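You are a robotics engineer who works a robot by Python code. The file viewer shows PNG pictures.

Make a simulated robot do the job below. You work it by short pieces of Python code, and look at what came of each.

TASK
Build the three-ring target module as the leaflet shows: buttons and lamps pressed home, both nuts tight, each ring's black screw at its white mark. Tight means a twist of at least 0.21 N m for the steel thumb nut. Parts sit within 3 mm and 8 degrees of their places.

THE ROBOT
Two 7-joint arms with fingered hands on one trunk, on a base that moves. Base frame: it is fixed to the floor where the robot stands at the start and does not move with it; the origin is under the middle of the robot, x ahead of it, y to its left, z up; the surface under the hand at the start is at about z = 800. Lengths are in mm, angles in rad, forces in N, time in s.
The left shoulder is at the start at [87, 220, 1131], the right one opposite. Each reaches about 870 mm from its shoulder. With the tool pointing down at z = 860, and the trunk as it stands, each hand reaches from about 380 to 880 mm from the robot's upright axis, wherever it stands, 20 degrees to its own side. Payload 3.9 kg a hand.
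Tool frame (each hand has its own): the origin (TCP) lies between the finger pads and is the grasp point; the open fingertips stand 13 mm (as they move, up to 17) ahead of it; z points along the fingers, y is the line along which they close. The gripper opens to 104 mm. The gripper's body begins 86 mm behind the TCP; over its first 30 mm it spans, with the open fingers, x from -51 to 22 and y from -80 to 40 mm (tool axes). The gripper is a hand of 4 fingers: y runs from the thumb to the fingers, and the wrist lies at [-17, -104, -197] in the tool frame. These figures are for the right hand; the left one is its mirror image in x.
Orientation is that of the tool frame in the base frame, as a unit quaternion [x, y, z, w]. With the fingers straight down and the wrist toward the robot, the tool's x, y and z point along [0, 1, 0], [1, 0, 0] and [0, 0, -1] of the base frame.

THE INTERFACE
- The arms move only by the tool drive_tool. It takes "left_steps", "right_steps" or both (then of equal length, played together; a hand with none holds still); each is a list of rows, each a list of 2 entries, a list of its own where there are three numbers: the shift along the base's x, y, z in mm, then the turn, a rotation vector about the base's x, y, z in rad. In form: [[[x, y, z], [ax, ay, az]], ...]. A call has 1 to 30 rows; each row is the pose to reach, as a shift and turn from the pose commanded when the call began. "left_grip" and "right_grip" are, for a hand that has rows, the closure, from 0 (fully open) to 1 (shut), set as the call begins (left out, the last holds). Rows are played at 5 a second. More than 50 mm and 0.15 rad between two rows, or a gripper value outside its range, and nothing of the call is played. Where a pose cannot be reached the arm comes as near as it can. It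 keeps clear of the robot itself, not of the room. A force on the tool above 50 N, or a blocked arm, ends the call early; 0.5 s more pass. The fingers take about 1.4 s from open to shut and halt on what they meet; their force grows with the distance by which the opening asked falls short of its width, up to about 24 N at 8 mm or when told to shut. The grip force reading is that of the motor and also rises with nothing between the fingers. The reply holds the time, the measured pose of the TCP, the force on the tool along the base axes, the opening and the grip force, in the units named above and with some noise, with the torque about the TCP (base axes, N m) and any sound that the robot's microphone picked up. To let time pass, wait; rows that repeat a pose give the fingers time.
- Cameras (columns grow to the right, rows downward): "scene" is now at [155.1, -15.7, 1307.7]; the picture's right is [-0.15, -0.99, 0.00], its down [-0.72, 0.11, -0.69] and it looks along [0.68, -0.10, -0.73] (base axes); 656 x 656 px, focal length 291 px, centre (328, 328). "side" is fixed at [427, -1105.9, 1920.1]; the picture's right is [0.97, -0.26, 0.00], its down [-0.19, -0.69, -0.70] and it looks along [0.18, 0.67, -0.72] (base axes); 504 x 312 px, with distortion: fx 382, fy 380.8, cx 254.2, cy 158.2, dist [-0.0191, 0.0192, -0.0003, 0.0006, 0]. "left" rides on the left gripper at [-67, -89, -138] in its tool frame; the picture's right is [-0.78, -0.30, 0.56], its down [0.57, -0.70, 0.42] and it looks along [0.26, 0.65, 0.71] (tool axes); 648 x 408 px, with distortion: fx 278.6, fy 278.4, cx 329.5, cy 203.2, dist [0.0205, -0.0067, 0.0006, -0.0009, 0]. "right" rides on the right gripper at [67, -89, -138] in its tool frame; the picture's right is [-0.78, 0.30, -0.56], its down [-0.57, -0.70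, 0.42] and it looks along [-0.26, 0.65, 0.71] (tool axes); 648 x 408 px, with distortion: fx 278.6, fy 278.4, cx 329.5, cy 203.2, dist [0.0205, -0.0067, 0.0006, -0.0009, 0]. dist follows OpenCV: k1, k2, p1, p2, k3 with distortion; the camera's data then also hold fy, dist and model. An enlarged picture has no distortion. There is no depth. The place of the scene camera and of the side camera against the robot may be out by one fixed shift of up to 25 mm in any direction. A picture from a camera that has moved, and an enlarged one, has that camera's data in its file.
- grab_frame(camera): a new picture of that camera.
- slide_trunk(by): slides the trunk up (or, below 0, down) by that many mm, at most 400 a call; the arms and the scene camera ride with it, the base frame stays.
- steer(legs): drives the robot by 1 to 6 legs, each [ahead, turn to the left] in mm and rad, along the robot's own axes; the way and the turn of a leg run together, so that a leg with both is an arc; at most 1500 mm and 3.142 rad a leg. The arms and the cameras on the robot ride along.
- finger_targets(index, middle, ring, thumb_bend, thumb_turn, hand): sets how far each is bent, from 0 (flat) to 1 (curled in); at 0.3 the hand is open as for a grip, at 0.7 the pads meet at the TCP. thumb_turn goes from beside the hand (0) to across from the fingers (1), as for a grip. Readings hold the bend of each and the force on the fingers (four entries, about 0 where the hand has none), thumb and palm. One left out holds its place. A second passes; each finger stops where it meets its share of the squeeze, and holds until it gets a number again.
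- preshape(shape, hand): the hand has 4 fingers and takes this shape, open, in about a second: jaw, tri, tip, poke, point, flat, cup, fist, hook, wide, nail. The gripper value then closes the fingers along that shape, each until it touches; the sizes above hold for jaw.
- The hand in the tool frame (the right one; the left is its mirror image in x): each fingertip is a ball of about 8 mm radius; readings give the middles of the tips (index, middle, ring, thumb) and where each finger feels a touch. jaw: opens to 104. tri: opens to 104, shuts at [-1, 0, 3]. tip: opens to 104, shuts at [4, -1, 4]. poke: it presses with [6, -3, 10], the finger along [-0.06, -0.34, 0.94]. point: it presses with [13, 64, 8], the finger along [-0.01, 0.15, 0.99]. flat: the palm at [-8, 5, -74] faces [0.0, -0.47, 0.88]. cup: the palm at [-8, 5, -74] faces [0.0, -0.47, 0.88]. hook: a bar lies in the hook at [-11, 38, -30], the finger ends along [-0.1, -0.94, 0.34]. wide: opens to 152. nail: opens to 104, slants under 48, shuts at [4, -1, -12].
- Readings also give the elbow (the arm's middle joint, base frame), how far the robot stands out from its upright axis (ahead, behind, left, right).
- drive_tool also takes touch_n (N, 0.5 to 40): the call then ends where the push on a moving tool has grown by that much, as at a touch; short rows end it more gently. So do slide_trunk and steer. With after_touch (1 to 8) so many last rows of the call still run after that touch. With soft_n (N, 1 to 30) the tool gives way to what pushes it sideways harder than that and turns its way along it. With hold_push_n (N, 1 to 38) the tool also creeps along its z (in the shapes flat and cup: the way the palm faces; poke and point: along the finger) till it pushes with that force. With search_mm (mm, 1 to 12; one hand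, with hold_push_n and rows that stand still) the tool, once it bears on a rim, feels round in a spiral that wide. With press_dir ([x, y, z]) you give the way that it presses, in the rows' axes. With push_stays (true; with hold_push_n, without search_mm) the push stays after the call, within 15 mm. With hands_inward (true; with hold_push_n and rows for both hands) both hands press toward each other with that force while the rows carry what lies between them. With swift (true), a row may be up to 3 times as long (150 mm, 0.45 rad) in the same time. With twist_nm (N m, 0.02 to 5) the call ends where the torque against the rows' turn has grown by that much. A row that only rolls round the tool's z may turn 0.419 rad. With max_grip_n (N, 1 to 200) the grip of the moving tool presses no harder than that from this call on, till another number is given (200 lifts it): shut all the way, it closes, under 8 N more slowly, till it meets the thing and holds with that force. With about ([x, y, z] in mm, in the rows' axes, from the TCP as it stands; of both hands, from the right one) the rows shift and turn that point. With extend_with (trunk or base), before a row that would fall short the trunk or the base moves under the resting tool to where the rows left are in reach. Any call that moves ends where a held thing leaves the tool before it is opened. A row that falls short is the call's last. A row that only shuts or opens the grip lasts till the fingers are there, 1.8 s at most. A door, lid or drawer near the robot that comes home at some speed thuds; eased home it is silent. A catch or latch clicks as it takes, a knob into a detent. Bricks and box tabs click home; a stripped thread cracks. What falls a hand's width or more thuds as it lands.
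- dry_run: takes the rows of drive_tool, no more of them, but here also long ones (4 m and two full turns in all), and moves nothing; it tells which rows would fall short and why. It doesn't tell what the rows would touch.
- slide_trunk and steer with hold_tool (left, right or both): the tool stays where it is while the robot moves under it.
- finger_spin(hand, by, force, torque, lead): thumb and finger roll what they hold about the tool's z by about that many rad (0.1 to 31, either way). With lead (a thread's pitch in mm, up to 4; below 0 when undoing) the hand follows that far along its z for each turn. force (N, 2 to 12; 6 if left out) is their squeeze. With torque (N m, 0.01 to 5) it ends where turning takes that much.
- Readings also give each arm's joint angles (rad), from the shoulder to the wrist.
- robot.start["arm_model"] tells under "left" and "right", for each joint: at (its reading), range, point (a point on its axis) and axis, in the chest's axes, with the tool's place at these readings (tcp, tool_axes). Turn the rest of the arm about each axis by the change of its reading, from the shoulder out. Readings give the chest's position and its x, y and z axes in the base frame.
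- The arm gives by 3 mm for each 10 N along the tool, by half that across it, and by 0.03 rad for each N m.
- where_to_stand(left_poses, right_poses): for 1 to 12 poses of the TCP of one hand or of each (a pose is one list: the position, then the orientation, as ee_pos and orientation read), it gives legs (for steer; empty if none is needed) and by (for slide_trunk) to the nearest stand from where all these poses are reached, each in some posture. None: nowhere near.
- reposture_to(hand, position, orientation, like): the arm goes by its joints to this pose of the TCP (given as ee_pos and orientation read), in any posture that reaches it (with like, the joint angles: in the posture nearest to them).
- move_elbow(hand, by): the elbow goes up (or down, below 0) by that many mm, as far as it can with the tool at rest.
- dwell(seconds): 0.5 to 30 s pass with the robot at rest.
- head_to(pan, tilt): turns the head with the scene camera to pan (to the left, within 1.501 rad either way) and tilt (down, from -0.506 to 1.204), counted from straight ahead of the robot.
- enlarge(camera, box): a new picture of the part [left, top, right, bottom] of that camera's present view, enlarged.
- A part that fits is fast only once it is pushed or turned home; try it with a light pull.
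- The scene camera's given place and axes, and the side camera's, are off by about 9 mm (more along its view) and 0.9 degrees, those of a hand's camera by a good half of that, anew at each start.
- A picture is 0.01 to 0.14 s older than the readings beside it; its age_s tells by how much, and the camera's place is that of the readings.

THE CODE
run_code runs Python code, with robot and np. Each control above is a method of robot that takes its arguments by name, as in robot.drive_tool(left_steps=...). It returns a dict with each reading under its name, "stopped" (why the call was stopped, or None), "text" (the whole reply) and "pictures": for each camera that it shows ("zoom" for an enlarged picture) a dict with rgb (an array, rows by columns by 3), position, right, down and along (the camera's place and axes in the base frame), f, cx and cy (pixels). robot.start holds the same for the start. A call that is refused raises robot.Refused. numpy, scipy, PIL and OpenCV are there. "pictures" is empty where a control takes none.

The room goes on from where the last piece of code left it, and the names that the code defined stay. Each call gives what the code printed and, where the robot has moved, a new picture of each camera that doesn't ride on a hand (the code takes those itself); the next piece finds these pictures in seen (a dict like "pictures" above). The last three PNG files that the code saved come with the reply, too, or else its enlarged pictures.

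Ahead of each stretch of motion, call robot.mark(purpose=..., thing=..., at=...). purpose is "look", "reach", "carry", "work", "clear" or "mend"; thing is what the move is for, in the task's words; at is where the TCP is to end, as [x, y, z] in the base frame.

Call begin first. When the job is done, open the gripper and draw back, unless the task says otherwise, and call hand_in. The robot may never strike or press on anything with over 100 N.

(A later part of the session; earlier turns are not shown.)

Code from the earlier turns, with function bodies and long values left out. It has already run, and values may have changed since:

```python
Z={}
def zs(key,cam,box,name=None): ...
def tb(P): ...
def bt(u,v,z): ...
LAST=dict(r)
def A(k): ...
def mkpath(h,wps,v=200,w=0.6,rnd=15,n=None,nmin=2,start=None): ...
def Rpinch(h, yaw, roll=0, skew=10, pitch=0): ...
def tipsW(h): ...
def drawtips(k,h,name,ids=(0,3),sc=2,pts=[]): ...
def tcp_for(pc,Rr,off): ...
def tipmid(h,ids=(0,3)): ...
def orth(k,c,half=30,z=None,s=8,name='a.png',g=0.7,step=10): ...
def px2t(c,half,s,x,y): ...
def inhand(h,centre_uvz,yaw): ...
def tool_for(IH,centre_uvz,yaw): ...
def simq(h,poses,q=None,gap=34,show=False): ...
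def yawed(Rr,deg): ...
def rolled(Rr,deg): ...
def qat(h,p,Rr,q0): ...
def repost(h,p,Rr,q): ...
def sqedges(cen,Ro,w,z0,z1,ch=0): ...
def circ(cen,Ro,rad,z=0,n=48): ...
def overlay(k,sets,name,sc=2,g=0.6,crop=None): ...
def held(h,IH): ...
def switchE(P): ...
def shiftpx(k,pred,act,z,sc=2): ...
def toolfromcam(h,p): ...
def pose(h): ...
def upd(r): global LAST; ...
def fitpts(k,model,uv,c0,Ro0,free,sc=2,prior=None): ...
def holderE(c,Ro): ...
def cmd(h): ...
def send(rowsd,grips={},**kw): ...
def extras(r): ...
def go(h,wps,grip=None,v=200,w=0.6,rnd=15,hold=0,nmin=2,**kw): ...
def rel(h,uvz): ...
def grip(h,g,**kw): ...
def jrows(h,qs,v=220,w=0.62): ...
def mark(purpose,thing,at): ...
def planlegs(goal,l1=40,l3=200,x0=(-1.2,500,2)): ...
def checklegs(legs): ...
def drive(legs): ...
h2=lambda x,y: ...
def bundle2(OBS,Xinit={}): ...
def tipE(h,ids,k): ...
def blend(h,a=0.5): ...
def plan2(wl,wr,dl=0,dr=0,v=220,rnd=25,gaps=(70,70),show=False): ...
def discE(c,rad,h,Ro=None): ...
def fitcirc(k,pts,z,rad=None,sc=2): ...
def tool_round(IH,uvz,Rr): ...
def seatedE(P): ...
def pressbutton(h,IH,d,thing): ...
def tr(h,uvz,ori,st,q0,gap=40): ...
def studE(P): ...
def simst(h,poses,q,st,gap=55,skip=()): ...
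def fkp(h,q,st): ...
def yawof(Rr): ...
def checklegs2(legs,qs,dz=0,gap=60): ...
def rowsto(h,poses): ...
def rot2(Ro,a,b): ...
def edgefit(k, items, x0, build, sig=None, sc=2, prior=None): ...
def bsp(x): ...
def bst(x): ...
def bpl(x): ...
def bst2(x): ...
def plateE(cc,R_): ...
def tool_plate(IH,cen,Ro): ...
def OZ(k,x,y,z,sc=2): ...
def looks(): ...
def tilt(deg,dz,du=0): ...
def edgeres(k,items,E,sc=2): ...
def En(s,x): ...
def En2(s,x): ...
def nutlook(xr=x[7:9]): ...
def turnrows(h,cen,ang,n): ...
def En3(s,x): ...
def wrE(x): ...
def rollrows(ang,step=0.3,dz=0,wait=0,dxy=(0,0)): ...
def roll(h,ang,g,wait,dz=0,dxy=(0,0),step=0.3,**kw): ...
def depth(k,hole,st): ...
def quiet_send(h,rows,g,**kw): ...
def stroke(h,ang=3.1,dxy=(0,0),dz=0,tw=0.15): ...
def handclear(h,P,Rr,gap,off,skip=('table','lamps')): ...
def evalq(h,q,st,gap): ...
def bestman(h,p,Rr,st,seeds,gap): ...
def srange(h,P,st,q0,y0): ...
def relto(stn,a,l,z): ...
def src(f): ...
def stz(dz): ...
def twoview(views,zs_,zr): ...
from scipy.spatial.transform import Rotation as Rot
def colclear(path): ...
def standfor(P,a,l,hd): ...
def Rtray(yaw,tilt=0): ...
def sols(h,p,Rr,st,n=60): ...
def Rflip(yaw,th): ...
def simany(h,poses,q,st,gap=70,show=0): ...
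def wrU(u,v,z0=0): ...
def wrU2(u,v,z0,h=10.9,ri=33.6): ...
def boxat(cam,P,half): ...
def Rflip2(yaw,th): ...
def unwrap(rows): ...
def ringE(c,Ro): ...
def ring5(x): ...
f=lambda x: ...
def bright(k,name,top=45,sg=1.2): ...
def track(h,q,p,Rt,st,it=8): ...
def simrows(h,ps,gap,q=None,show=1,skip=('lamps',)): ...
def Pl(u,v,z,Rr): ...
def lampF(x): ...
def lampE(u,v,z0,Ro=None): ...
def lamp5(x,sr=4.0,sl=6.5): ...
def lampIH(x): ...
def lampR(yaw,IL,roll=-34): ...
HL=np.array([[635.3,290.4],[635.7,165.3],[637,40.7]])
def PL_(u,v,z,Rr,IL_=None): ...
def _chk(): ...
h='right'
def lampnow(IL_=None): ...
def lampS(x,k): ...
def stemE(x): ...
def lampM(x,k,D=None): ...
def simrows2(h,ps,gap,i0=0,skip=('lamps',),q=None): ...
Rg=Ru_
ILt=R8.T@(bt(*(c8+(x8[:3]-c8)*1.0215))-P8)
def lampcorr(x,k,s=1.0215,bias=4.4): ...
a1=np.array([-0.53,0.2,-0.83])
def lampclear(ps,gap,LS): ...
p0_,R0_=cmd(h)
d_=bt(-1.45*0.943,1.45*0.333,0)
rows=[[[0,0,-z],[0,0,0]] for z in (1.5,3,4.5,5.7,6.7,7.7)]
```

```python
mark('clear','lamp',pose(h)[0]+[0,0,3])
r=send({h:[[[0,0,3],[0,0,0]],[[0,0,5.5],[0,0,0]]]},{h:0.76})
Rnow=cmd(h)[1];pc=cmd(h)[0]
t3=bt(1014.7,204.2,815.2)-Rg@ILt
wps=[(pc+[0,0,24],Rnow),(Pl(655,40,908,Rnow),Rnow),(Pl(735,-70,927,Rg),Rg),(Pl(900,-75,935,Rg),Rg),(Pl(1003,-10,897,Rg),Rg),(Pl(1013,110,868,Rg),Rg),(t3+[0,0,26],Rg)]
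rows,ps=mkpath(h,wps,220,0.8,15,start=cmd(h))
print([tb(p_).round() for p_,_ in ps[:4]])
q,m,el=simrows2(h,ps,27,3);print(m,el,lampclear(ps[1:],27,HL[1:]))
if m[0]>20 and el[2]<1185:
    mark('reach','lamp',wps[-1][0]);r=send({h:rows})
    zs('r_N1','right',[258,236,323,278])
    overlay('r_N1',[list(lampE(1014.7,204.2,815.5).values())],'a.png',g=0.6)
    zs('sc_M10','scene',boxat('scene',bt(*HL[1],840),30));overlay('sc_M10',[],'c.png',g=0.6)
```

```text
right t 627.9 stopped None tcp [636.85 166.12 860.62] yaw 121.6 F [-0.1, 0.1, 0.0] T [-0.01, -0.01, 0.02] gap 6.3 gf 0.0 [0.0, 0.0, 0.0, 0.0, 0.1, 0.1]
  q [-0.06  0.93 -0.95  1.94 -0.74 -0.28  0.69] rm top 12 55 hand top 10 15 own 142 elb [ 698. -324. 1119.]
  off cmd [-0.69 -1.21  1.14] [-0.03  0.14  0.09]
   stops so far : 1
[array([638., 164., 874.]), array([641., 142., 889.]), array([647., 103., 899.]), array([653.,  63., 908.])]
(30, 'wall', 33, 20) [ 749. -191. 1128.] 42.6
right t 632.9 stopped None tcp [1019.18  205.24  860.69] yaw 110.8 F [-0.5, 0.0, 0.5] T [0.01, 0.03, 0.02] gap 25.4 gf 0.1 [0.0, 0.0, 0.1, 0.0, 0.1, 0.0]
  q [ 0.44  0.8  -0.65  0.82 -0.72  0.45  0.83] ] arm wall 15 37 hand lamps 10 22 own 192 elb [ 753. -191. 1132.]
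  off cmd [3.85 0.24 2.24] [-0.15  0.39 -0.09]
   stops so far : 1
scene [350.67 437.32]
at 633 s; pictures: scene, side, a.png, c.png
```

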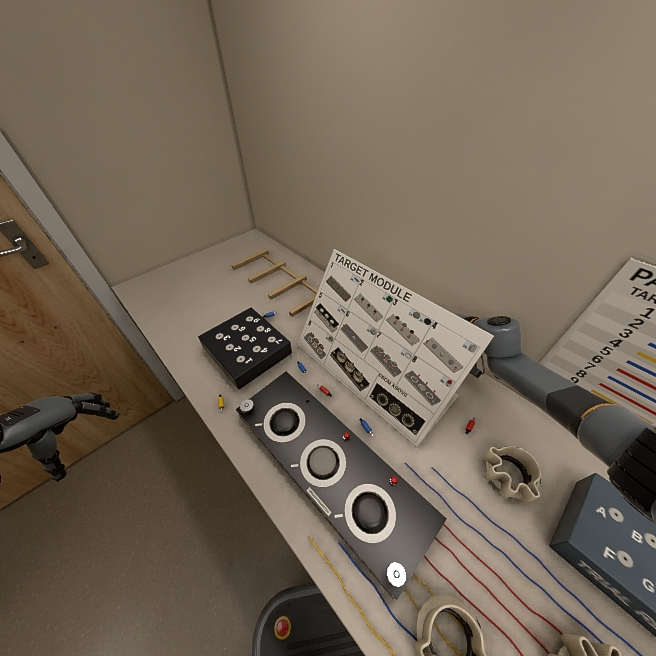

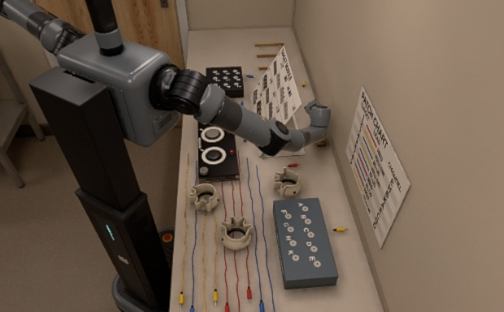

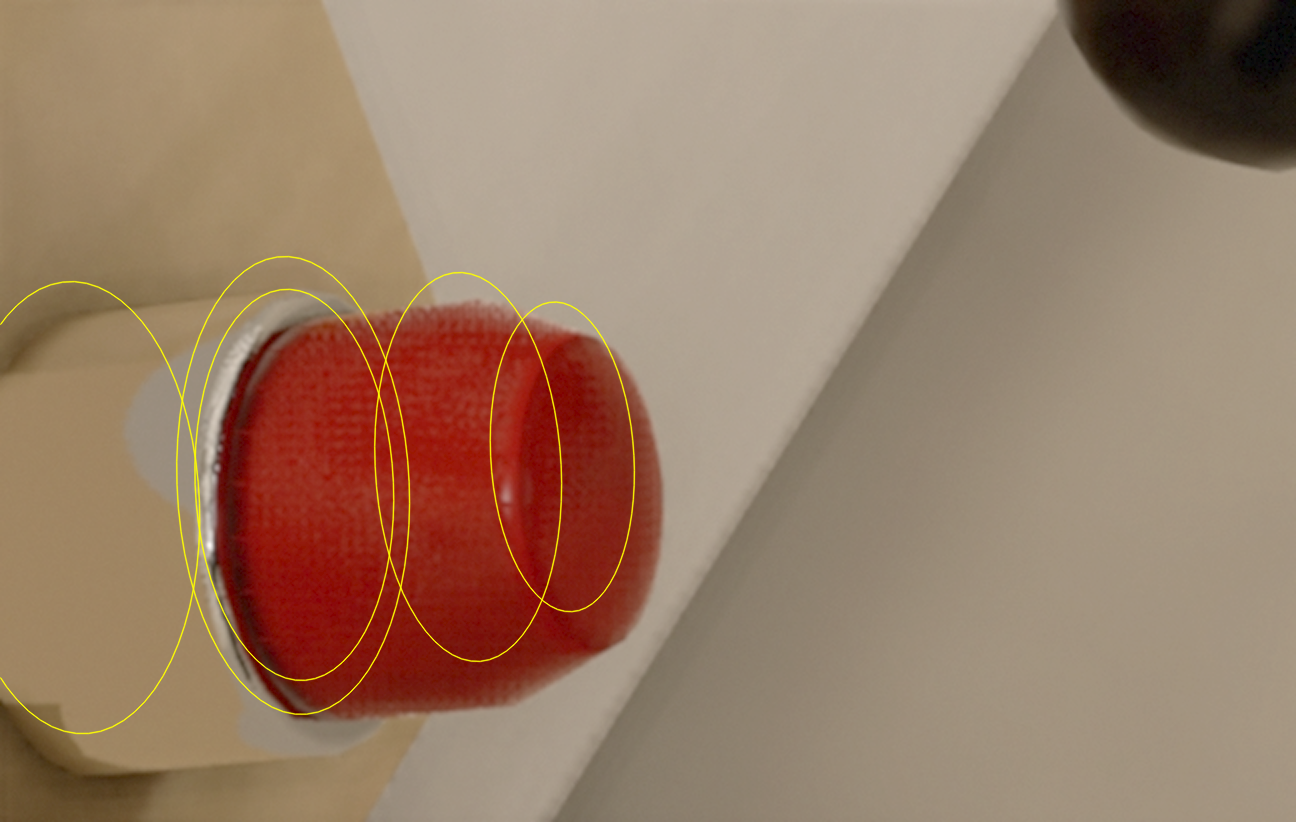

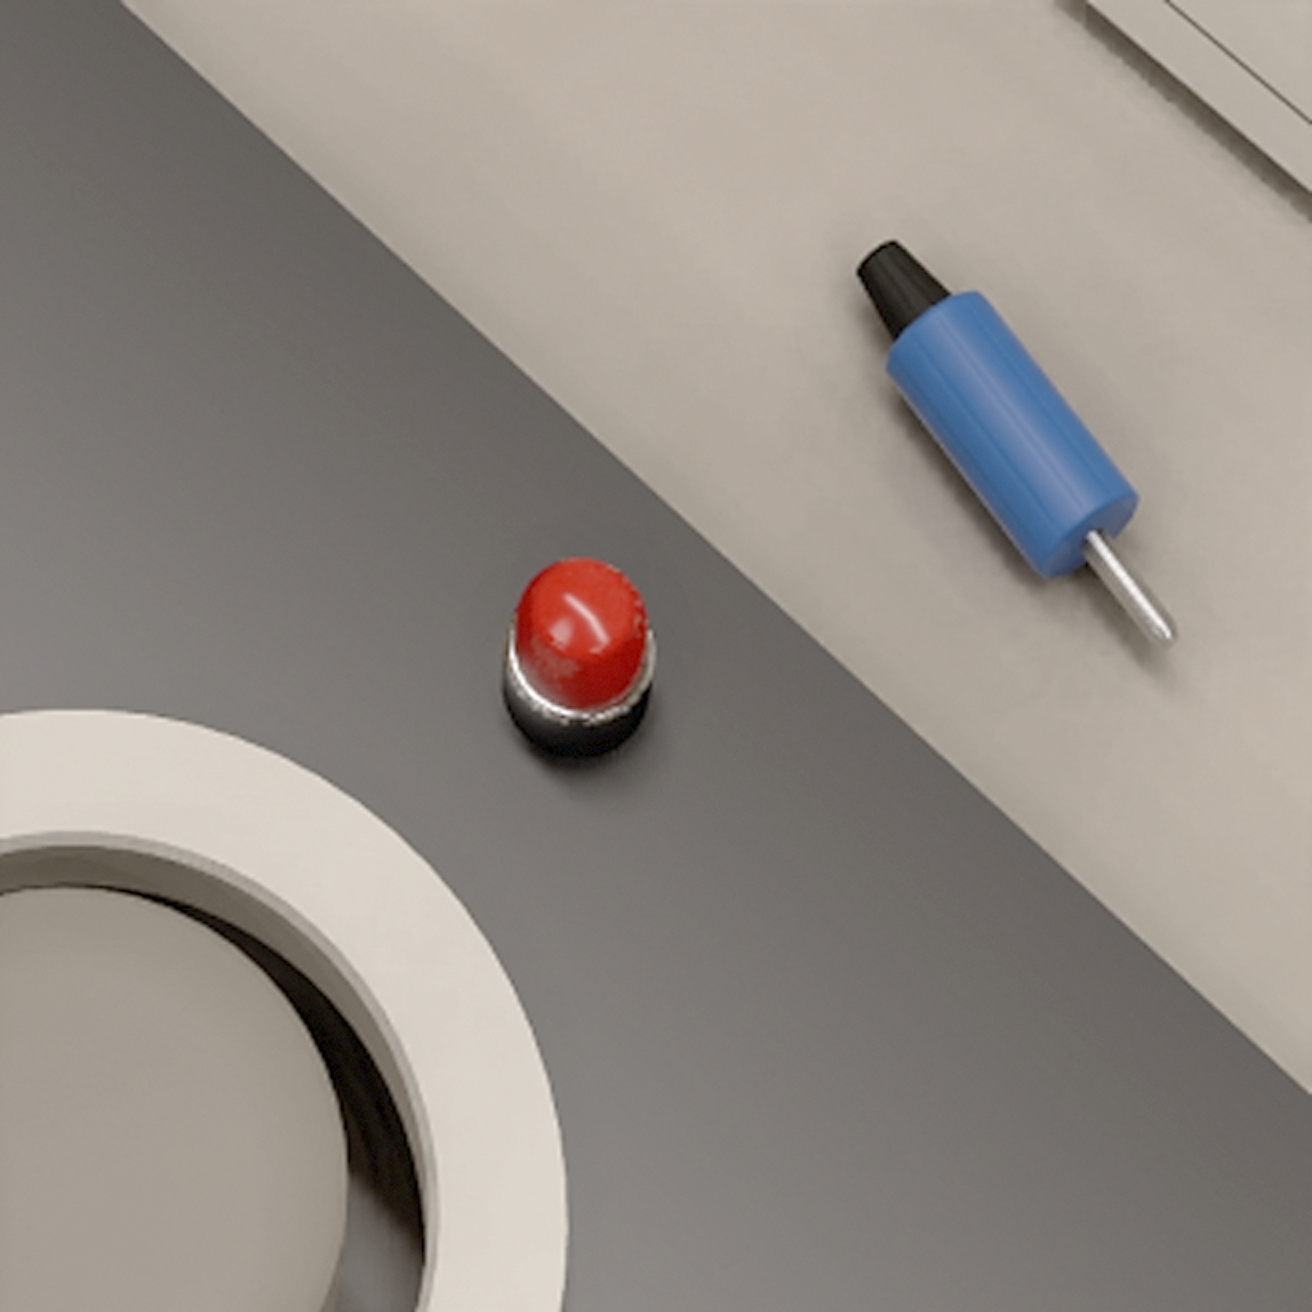

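```python
k='r_N1'
itm=[('d2',[(620,352),(648,410),(663,500),(655,580),(628,635)]),('bp',[(80,316),(180,304),(300,292)]),('bm',[(100,774),(200,765),(330,756)]),('b1',[(235,345),(205,420),(199,510),(212,590)])]
f1=edgefit(k,itm,[1014,204],lambda x:lampS([x[0],x[1],815.2,0,0,3.96,6.45],k));print(f1)
f2=edgefit(k,itm,[1014,204,815.5],lambda x:lampS([x[0],x[1],x[2],0,0,3.96,6.45],k));print(f2)
cam=tb(np.array(A(k)['position']));f2=cam+(f2-cam)*1.0215;print(cam,f2)
Pp,Rp=toolfromcam('right',Z[k]);print('pic pose',tb(Pp),'cmd',tb(cmd(h)[0]))
PP=[tb(toolfromcam('right',robot.grab_frame(camera='right')['pictures']['right'])[0]) for _ in range(6)];print(np.array(PP),np.mean(PP,0))
print(tb(bt(*f2)-Rp@ILt-Pp),tb(bt(*f1,815.2)-Rp@ILt-Pp))
```

```text
rms px 6.25
[1016.91  205.35]
rms px 1.82
[1014.71  201.76  817.55]
[929.51  63.21 919.84] [1016.54  204.74  815.35]
pic pose [1019.18  205.24  860.69] cmd [1015.33  205.    858.45]
[[1019.18  205.24  860.69]
 [1019.18  205.24  860.69]
 [1019.18  205.24  860.69]
 [1019.18  205.24  860.69]
 [1019.18  205.24  860.69]
 [1019.18  205.24  860.69]] [1019.18  205.24  860.69]
[ -1.9    0.36 -28.1 ] [ -1.53   0.97 -28.25]
at 633 s; pictures: none, as the robot has not moved
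```

```python
tg=cmd(h)[0]+bt(-2.0,0.1,-27.3)
mark('reach','lamp',tg)
r=go(h,[(tg+[0,0,18],Rg),(tg,Rg)],v=60,rnd=4,touch_n=2.5)
zs('r_N2','right',[275,238,340,280]);k='r_N2'
Pp,Rp=toolfromcam('right',Z[k]);want=tb(Pp+Rp@ILt);c_=tb(np.array(A(k)['position']));want_app=c_+(want-c_)/1.0215
overlay(k,[list(lampE(*want_app).values())],'a.png',g=0.6);
```

```text
right t 635.0 stopped stopped in row 5 (right hand): the force on the tool changed by as much as was asked; the commanded pose now lies on the row's line, as far along as the tool got tcp [1015.33  204.21  832.52] yaw 110.9 F [0.0, 0.1, 0.4] T [-0.04, -0.02, 0.01] gap 25.5 gf 0.0 [0.0, 0.0, 0.0, 0.1, 1.0, 0.0]
  q [ 0.45  0.71 -0.62  0.71 -0.69  0.47  0.72] ] arm wall 15 38 hand lamps 10 -5 own 179 elb [ 742. -173. 1120.]
   right_touch : [None, None, None, [2.6, -25.4, 13.2]]
   stops so far : 1
at 635 s; pictures: scene, side, a.png
```

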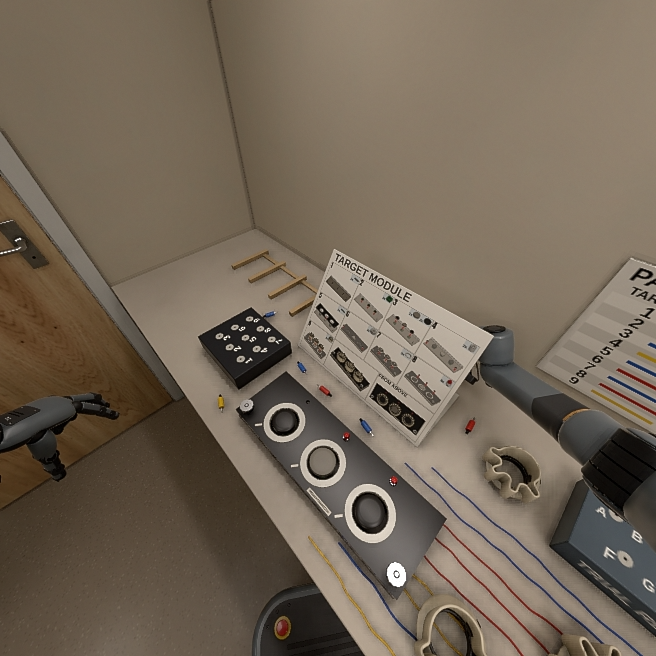

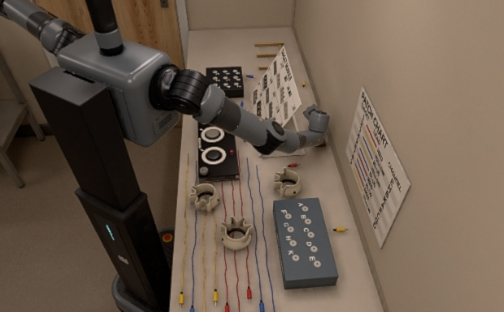

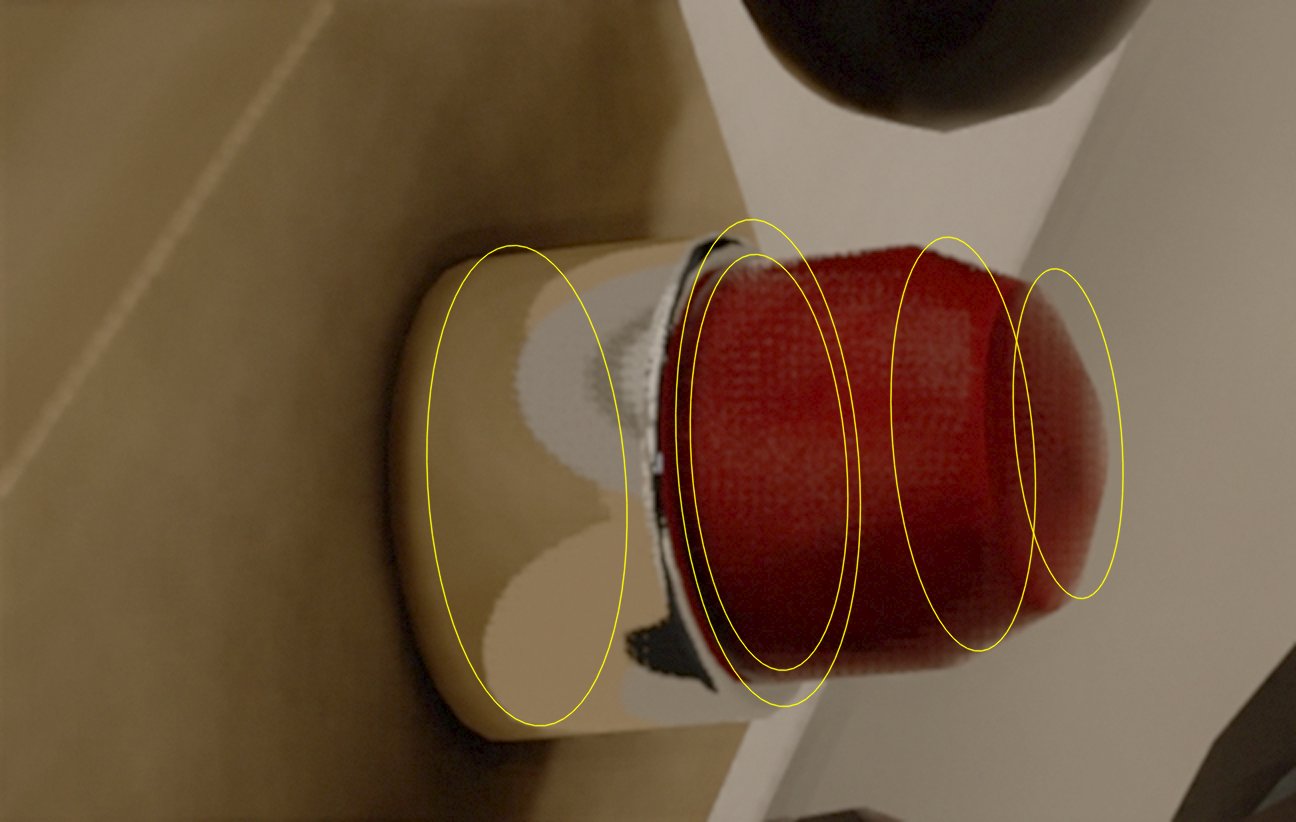

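```python
d_=bt(-0.3,-0.9,0.3)
r=send({h:[[list(d_),[0,0,0]]]*2},{h:1.0},max_grip_n=8)
zs('r_N3','right',[275,238,340,280]);overlay('r_N3',[],'a.png',g=0.6)
if min(LAST['right_finger forces'][0],LAST['right_finger forces'][4])>3.5:
    mark('carry','lamp',cmd(h)[0]+[0,0,34])
    r=go(h,[(cmd(h)[0]+[0,0,12],None),(cmd(h)[0]+bt(0,-12,34),None)],v=50,rnd=4)
    zs('r_N4','right',[275,238,340,280]);overlay('r_N4',[],'b.png',g=0.6)
```

```text
right t 636.6 stopped None tcp [1015.28  203.85  833.67] yaw 110.9 F [1.1, 0.2, -0.5] T [-0.01, -0.03, -0.01] gap 7.8 gf 6.9 [5.8, 0.0, 0.0, 0.0, 5.4, 0.0]
  q [ 0.45  0.72 -0.62  0.72 -0.69  0.47  0.72] ] arm wall 15 39 hand lamps 10 -4 own 179 elb [ 742. -174. 1120.]
  off cmd [0.24 0.54 0.85] [0.23 0.08 0.01]
   right_touch : [[6.4, 4.8, 5.1], None, None, [2.8, -8.6, 3.6]]
   stops so far : 1
right t 638.4 stopped None tcp [1015.61  190.55  866.58] yaw 110.9 F [-0.7, -0.1, 0.0] T [0.03, -0.02, -0.03] gap 7.7 gf 8.0 [7.0, 0.0, 0.0, 0.0, 6.9, 0.0]
  q [ 0.39  0.85 -0.64  0.92 -0.73  0.43  0.86] ] arm leaf 14 38 hand lamps 10 29 own 201 elb [ 756. -211. 1137.]
  off cmd [ 0.58 -0.76 -0.23] [ 0.16  0.1  -0.  ]
   right_touch : [[7.4, 5.6, 4.6], None, None, [3.7, -7.7, 3.8]]
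   stops so far : 1
at 638 s; pictures: scene, side, a.png, b.png
```

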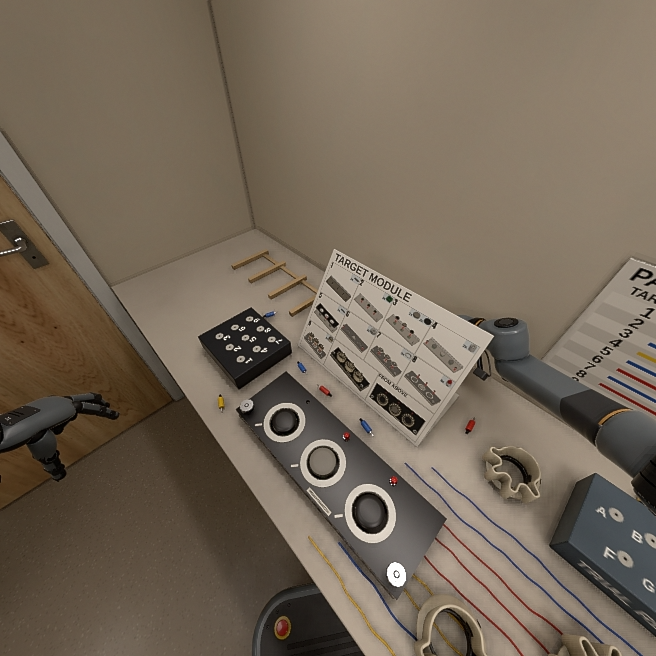

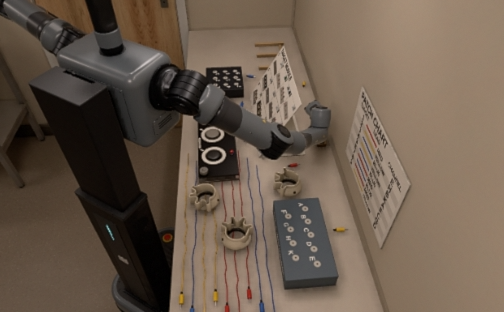

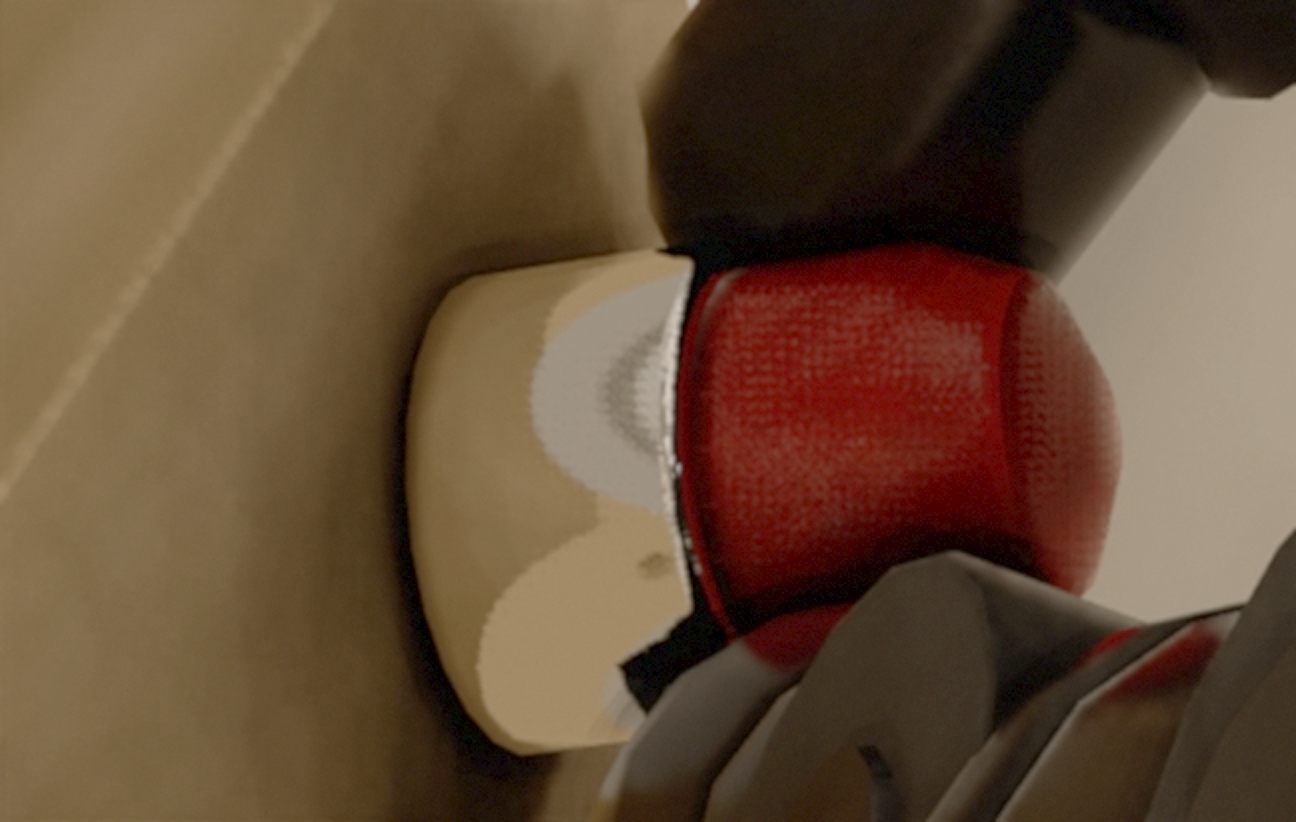

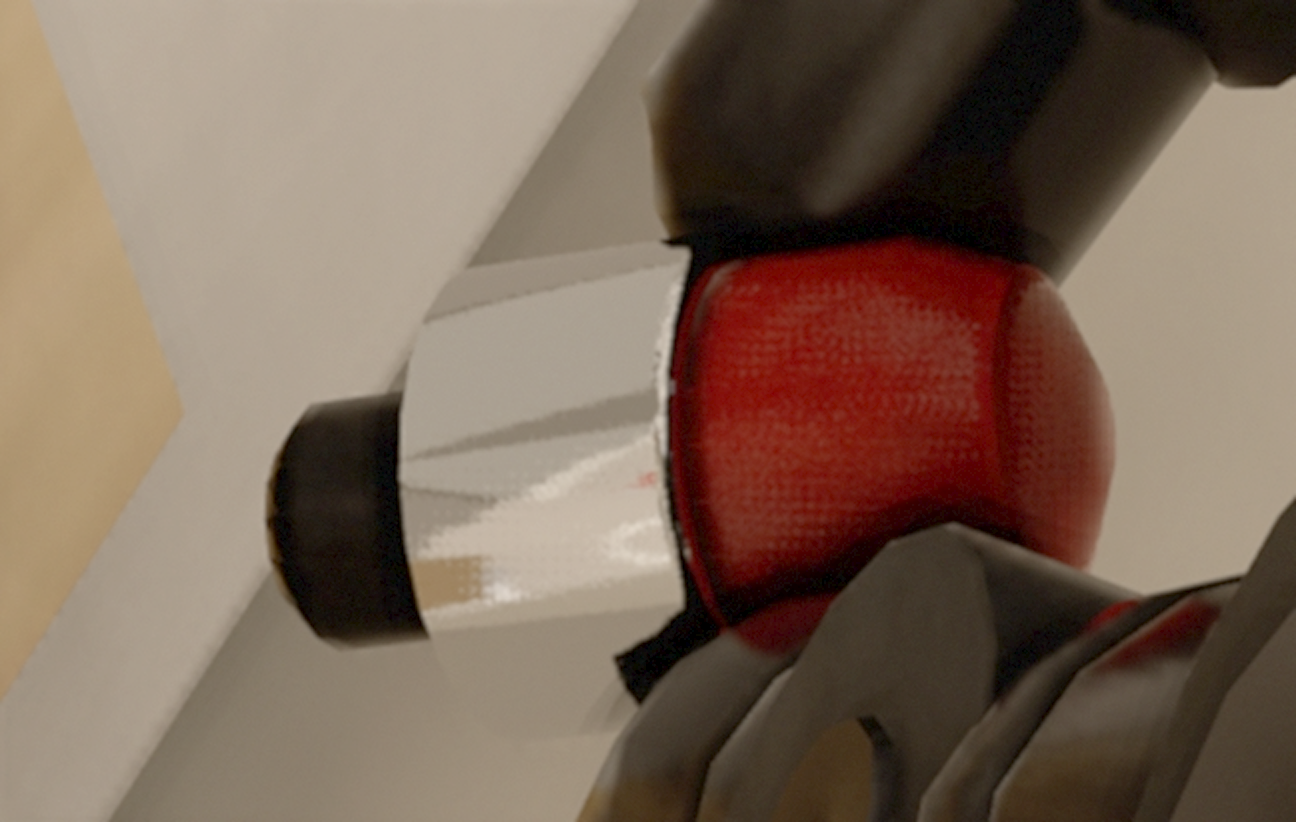

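```python
k='r_N4'
itm=[('b0',[(462,270),(425,322),(404,390),(399,460),(407,550),(428,636)]),('s',[(312,405),(284,450),(276,510),(285,570),(315,628),(340,646)]),('d2',[(1058,290),(1092,355),(1115,440),(1108,510),(1090,568)]),('bp',[(480,266),(570,253),(660,240)]),('bm',[(530,738),(590,733)]),('sp',[(320,403),(398,392)]),('sm',[(355,646),(425,638)])]
x0=np.r_[1013,188,850,0,0,3.96,6.45]
xm=edgefit(k,itm,x0,lambda x:lampS(x,k),sig=[9,9,9,5,5,.003,.003]);ym=lampcorr(xm,k);print(xm,ym)
IL=lampIH(ym);print(IL[0],IL[1][:,2],ILt)
a2=IL[1][:,2];am=0.6*a2+0.4*a1/np.linalg.norm(a1);am/=np.linalg.norm(am)
RL3=lampR(122,(IL[0],np.c_[am,am,am]));print(np.degrees(tb(Rot.from_matrix(RL3@Rpinch('right',122,-34).T).as_rotvec())))
HL[1]=[634.6,165.2];HL[0]=[634.3,290.2]
tg=PL_(*HL[0],850.5,RL3)
wps=[(Pl(1013,100,870,Rg),Rg),(Pl(1003,-10,897,Rg),Rg),(Pl(900,-75,935,Rg),Rg),(Pl(735,-70,927,Rg),Rg),(PL_(650,40,902,RL3),RL3),(PL_(640,170,895,RL3),RL3),(PL_(*(HL[0]+[1,-12]),872,RL3),RL3),(tg,RL3)]
rows,ps=mkpath(h,wps,220,0.8,20,start=cmd(h));q,m,el=simrows2(h,ps,12);print(len(rows),q,m,el)
lc=lampclear(ps+[(tg-[0,0,12],RL3)],12,HL[1:]);print(lc)
if m[0]>20 and lc>8 and 'every row is in reach' in robot.dry_run(right_steps=rows)['text']:
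    mark('carry','lamp',tg);r=send({h:rows})
    zs('r_N5','right',[275,238,340,280]);overlay('r_N5',[],'a.png',g=0.45)
```

```text
rms px 2.37
[1012.99  185.81  850.83    2.06   -3.27    3.96    6.45] [1014.86  188.77  849.22   -1.66   -0.92    3.96    6.45]
[10.76 -4.59 12.97] [-0.56  0.22 -0.8 ] [10.51 -3.72 13.2 ]
[ 6.14  2.32 -0.  ]
23 [ 0.27  0.61 -1.07  1.73 -0.4  -0.59  0.46] (26, 'btn', 29, 22) [ 691. -202. 1074.]
49.3
right t 643.4 stopped None tcp [635.87 291.26 868.89] yaw 113.7 F [-0.2, 0.5, 0.4] T [0.03, 0.02, -0.03] gap 7.3 gf 7.7 [7.0, 0.0, 0.0, 0.0, 6.7, 0.0]
  q [ 0.25  0.61 -1.04  1.74 -0.38 -0.58  0.42] rm btn 12 64 hand top 10 25 own 134 elb [ 687. -206. 1072.]
  off cmd [ 0.42 -0.51  1.03] [-0.12 -0.01 -0.01]
   right_touch : [[6.7, 6.0, 4.1], None, None, [3.1, -7.2, 3.2]]
   stops so far : 1
at 643 s; pictures: scene, side, a.png
```

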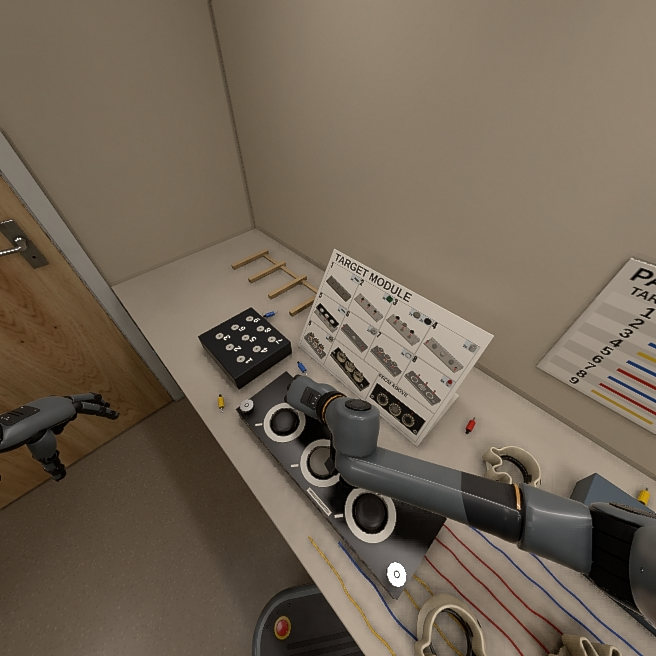

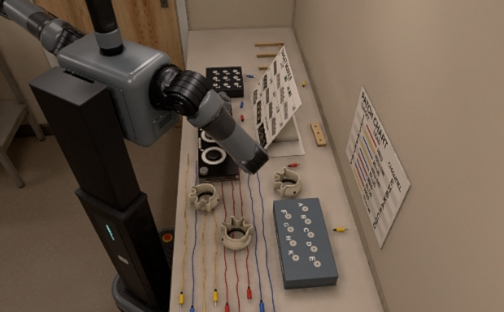

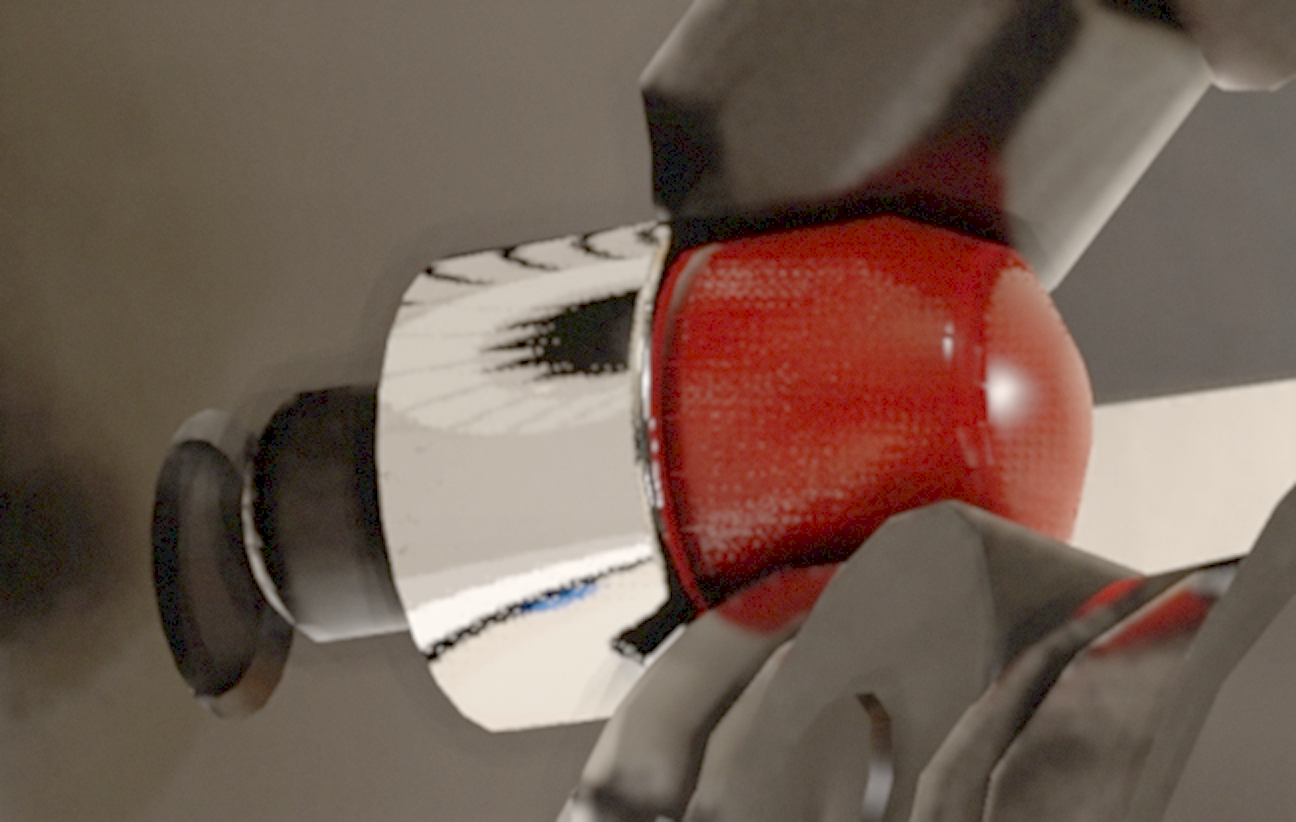

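```python
k='r_N5';cam=tb(np.array(A(k)['position']));dv=HL[0]-cam[:2];dv/=np.linalg.norm(dv);nv=np.array([dv[1],-dv[0]]);print(dv,nv)
d_=bt(*(0.85*nv+0.5*dv),0)
mark('carry','lamp',cmd(h)[0]+d_+[0,0,-11])
rows=[[list(d_*a+[0,0,-z]),[0,0,0]] for a,z in((0.8,1),(1,2.2),(1,3.4),(1,4.6),(1,5.8),(1,7),(1,8.2))]
r=send({h:rows},touch_n=2)
zs('r_N6','right',[275,238,340,280]);overlay('r_N6',[],'a.png',g=0.38);
```

```text
[0.47 0.88] [ 0.88 -0.47]
right t 645.5 stopped stopped in row 7 (right hand): the force on the tool changed by as much as was asked; the commanded pose now lies on the row's line, as far along as the tool got tcp [635.85 292.26 863.2 ] yaw 113.8 F [0.4, 0.8, 0.9] T [0.0, 0.01, -0.05] gap 7.3 gf 8.3 [7.1, 0.0, 0.0, 0.0, 7.1, 0.0]
  q [ 0.24  0.59 -1.04  1.72 -0.4  -0.57  0.42] rm btn 12 59 hand top 10 20 own 135 elb [ 684. -205. 1069.]
   right_touch : [[7.2, 5.7, 4.2], None, None, [3.1, -6.4, 2.9]]
   stops so far : 1
at 645 s; pictures: scene, side, a.png
```

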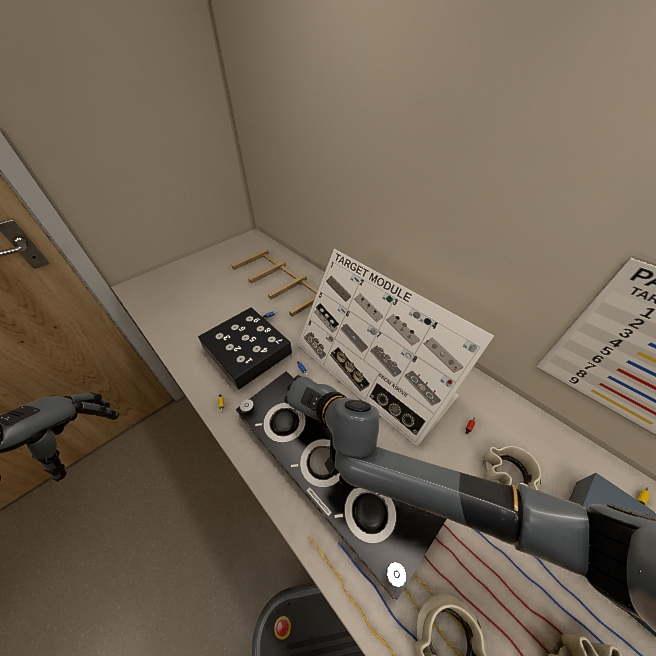

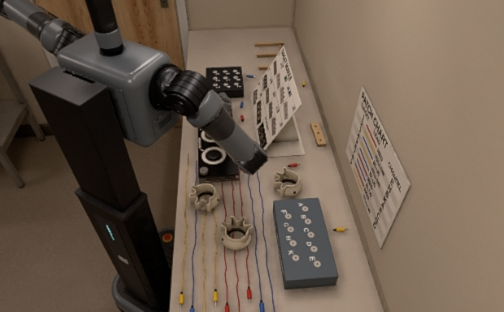

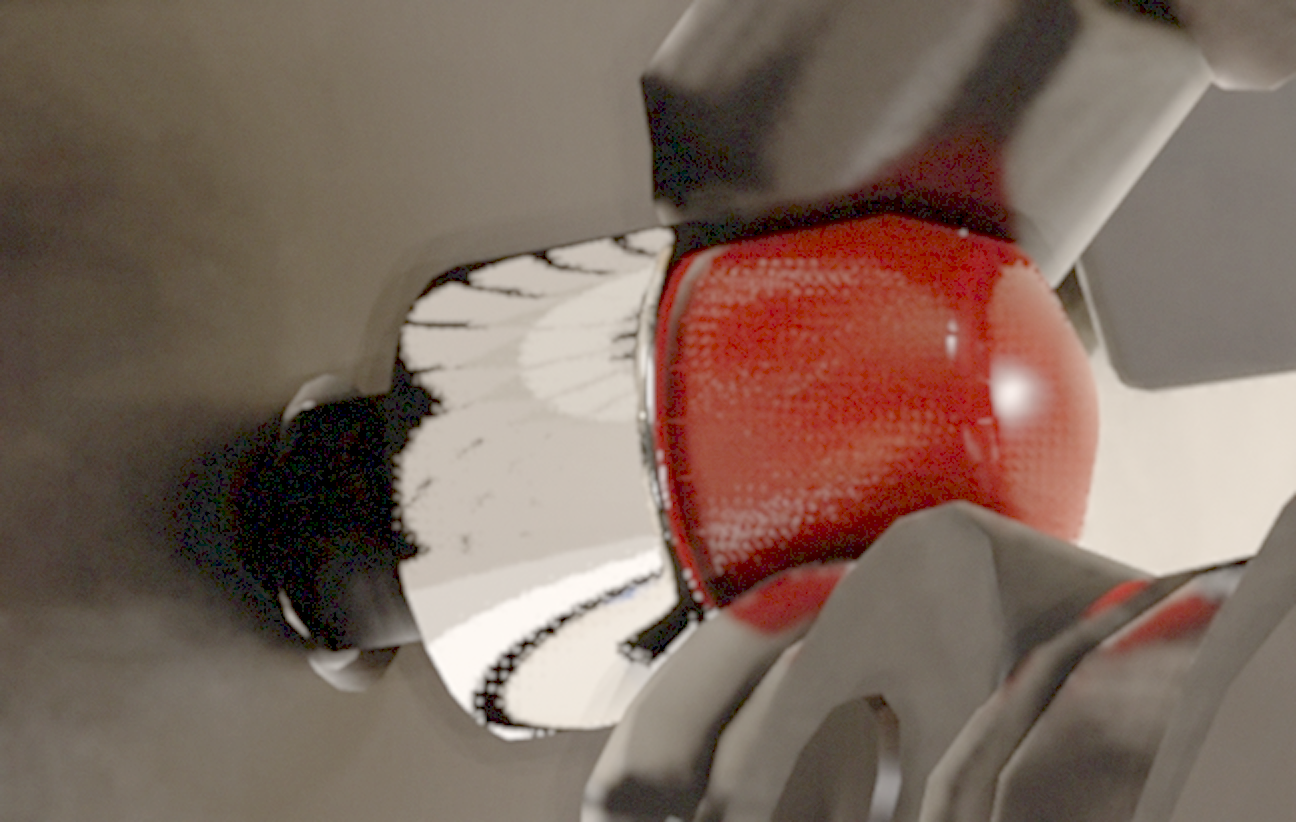

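```python
d_=bt(*(0.4*dv),0)
mark('work','lamp',cmd(h)[0]+d_+[0,0,-6])
rows=[[list(d_+[0,0,-z]),[0,0,0]] for z in (1.2,2.8,4.4,6,7.4,8.4,9.2)]
r=send({h:rows},touch_n=11)
zs('r_N7','right',[275,238,340,280]);overlay('r_N7',[],'a.png',g=0.4);
```

```text
right t 647.3 stopped None tcp [635.36 292.51 857.52] yaw 113.8 F [1.7, -2.5, 6.9] T [-0.02, 0.05, -0.03] gap 7.3 gf 7.9 [7.4, 0.1, 0.0, 0.0, 9.5, 0.0]
  q [ 0.24  0.57 -1.03  1.69 -0.42 -0.55  0.43] rm btn 12 51 hand top 10 13 own 135 elb [ 678. -204. 1066.]
  off cmd [-0.68 -0.1   3.52] [ 0.23 -0.05 -0.  ]
   right_touch : [[7.1, 4.9, 4.7], None, None, [2.6, -8.0, 2.4]]
   heard : snap
   stops so far : 1
at 647 s; pictures: scene, side, a.png
```

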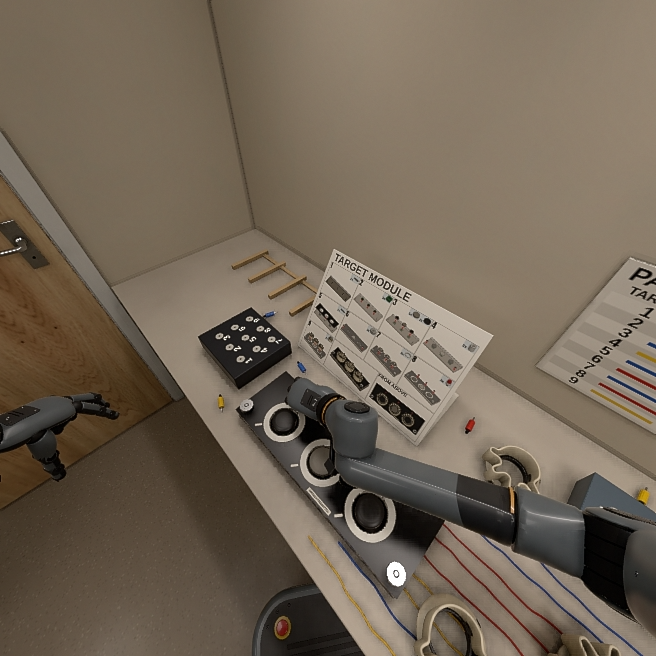

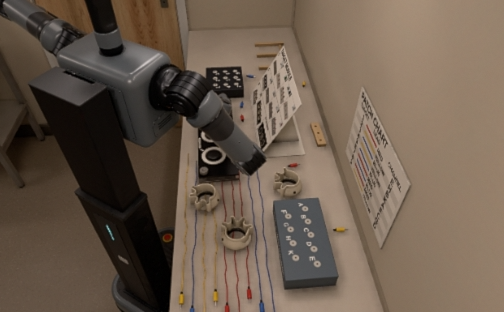

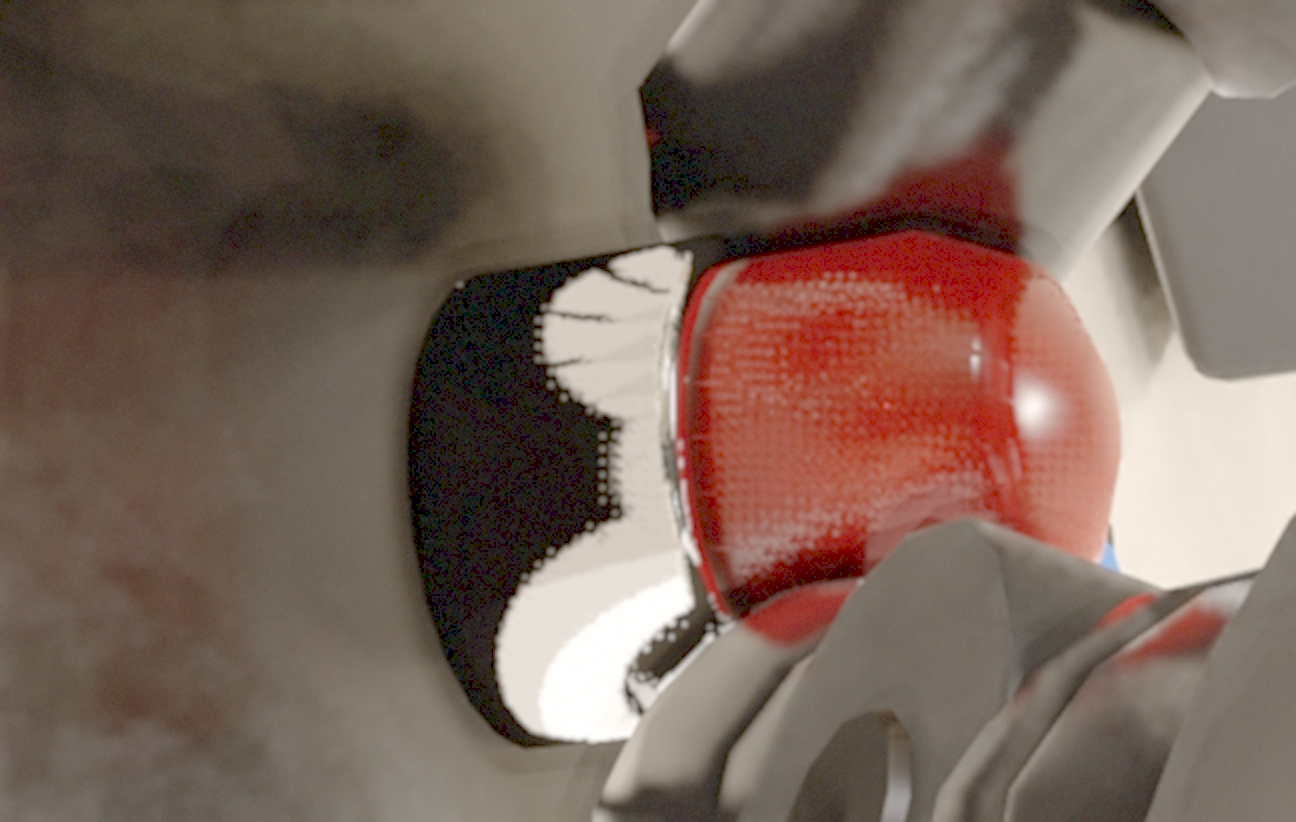

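```python
print([k for k in Z if k.startswith('sc_') or k.startswith('sd_')])
for k,n in (('sc_r1c','a.png'),('sc_r2c','b.png'),('sc_r3c','c.png')):
    overlay(k,[],n,g=0.8);print(k,tb(np.array(A(k)['position'])),Z[k]['f'])
```

```text
['sc_L', 'sc_M', 'sc_R', 'sd_1', 'sd_2', 'sd_3', 'sd_4', 'sd_5', 'sd_6', 'sd_7', 'sd_8', 'sc_P', 'sc_P2', 'sc_B', 'sc_U', 'sd_R', 'sd_H', 'sc_HL', 'sc_HR', 'sd_HR', 'sc_W', 'sd_W', 'sc_Rec', 'sd_H2', 'sc_HL2', 'sc_HR2', 'sc_A1', 'sc_A2', 'sc_A3', 'sc_A4', 'sd_C', 'sc_C', 'sd_C2', 'sc_D1', 'sc_E1', 'sd_F1', 'sd_F3', 'sd_G1', 'sd_G2', 'sc_E2', 'sc_cab', 'sc_B1', 'sc_B2', 'sc_B3', 'sc_H3', 'sc_bk', 'sd_J2', 'sc_K1', 'sc_st1', 'sc_r1b', 'sc_r2b', 'sc_r3b', 'sc_wFb', 'sc_stRb', 'sc_plM', 'sc_st2', 'sc_hL', 'sc_hR', 'sd_pl', 'sc_nL', 'sc_nLz', 'sd_nR', 'sc_n3', 'sc_wF', 'sd_wB', 'sc_wL', 'sc_x', 'sd_lamp', 'sd_wL', 'sd_now2', 'sc_n2f', 'sc_n2g', 'sc_n2h', 'sc_n2i', 'sd_fl', 'sd_fl0', 'sc_F', 'sc_F2', 'sc_F3', 'sd_tmp', 'sd_F5', 'sc_tmp', 'sc_H2', 'sc_r1c', 'sc_r2c', 'sc_r3c', 'sc_wFc', 'sc_wBc', 'sc_W1', 'sc_Hr', 'sc_W3', 'sc_W4', 'sc_W5', 'sd_W5', 'sc_X1', 'sc_X4', 'sc_X5', 'sc_X6', 'sc_X7', 'sc_Y1', 'sc_Y5', 'sc_Y6', 'sc_Y6b', 'sc_Y7', 'sc_full', 'sc_leaf8', 'sd_L1', 'sc_LH0', 'sc_LH1', 'sc_LH2', 'sc_L7', 'sd_L11', 'sc_L12', 'sc_M10']
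sc_r1c [ 281.65 -154.84 1472.17] 2077.3
sc_r2c [ 281.65 -154.84 1472.17] 2077.3
sc_r3c [ 281.65 -154.84 1472.17] 2654.3
at 647 s; pictures: a.png, b.png, c.png
```

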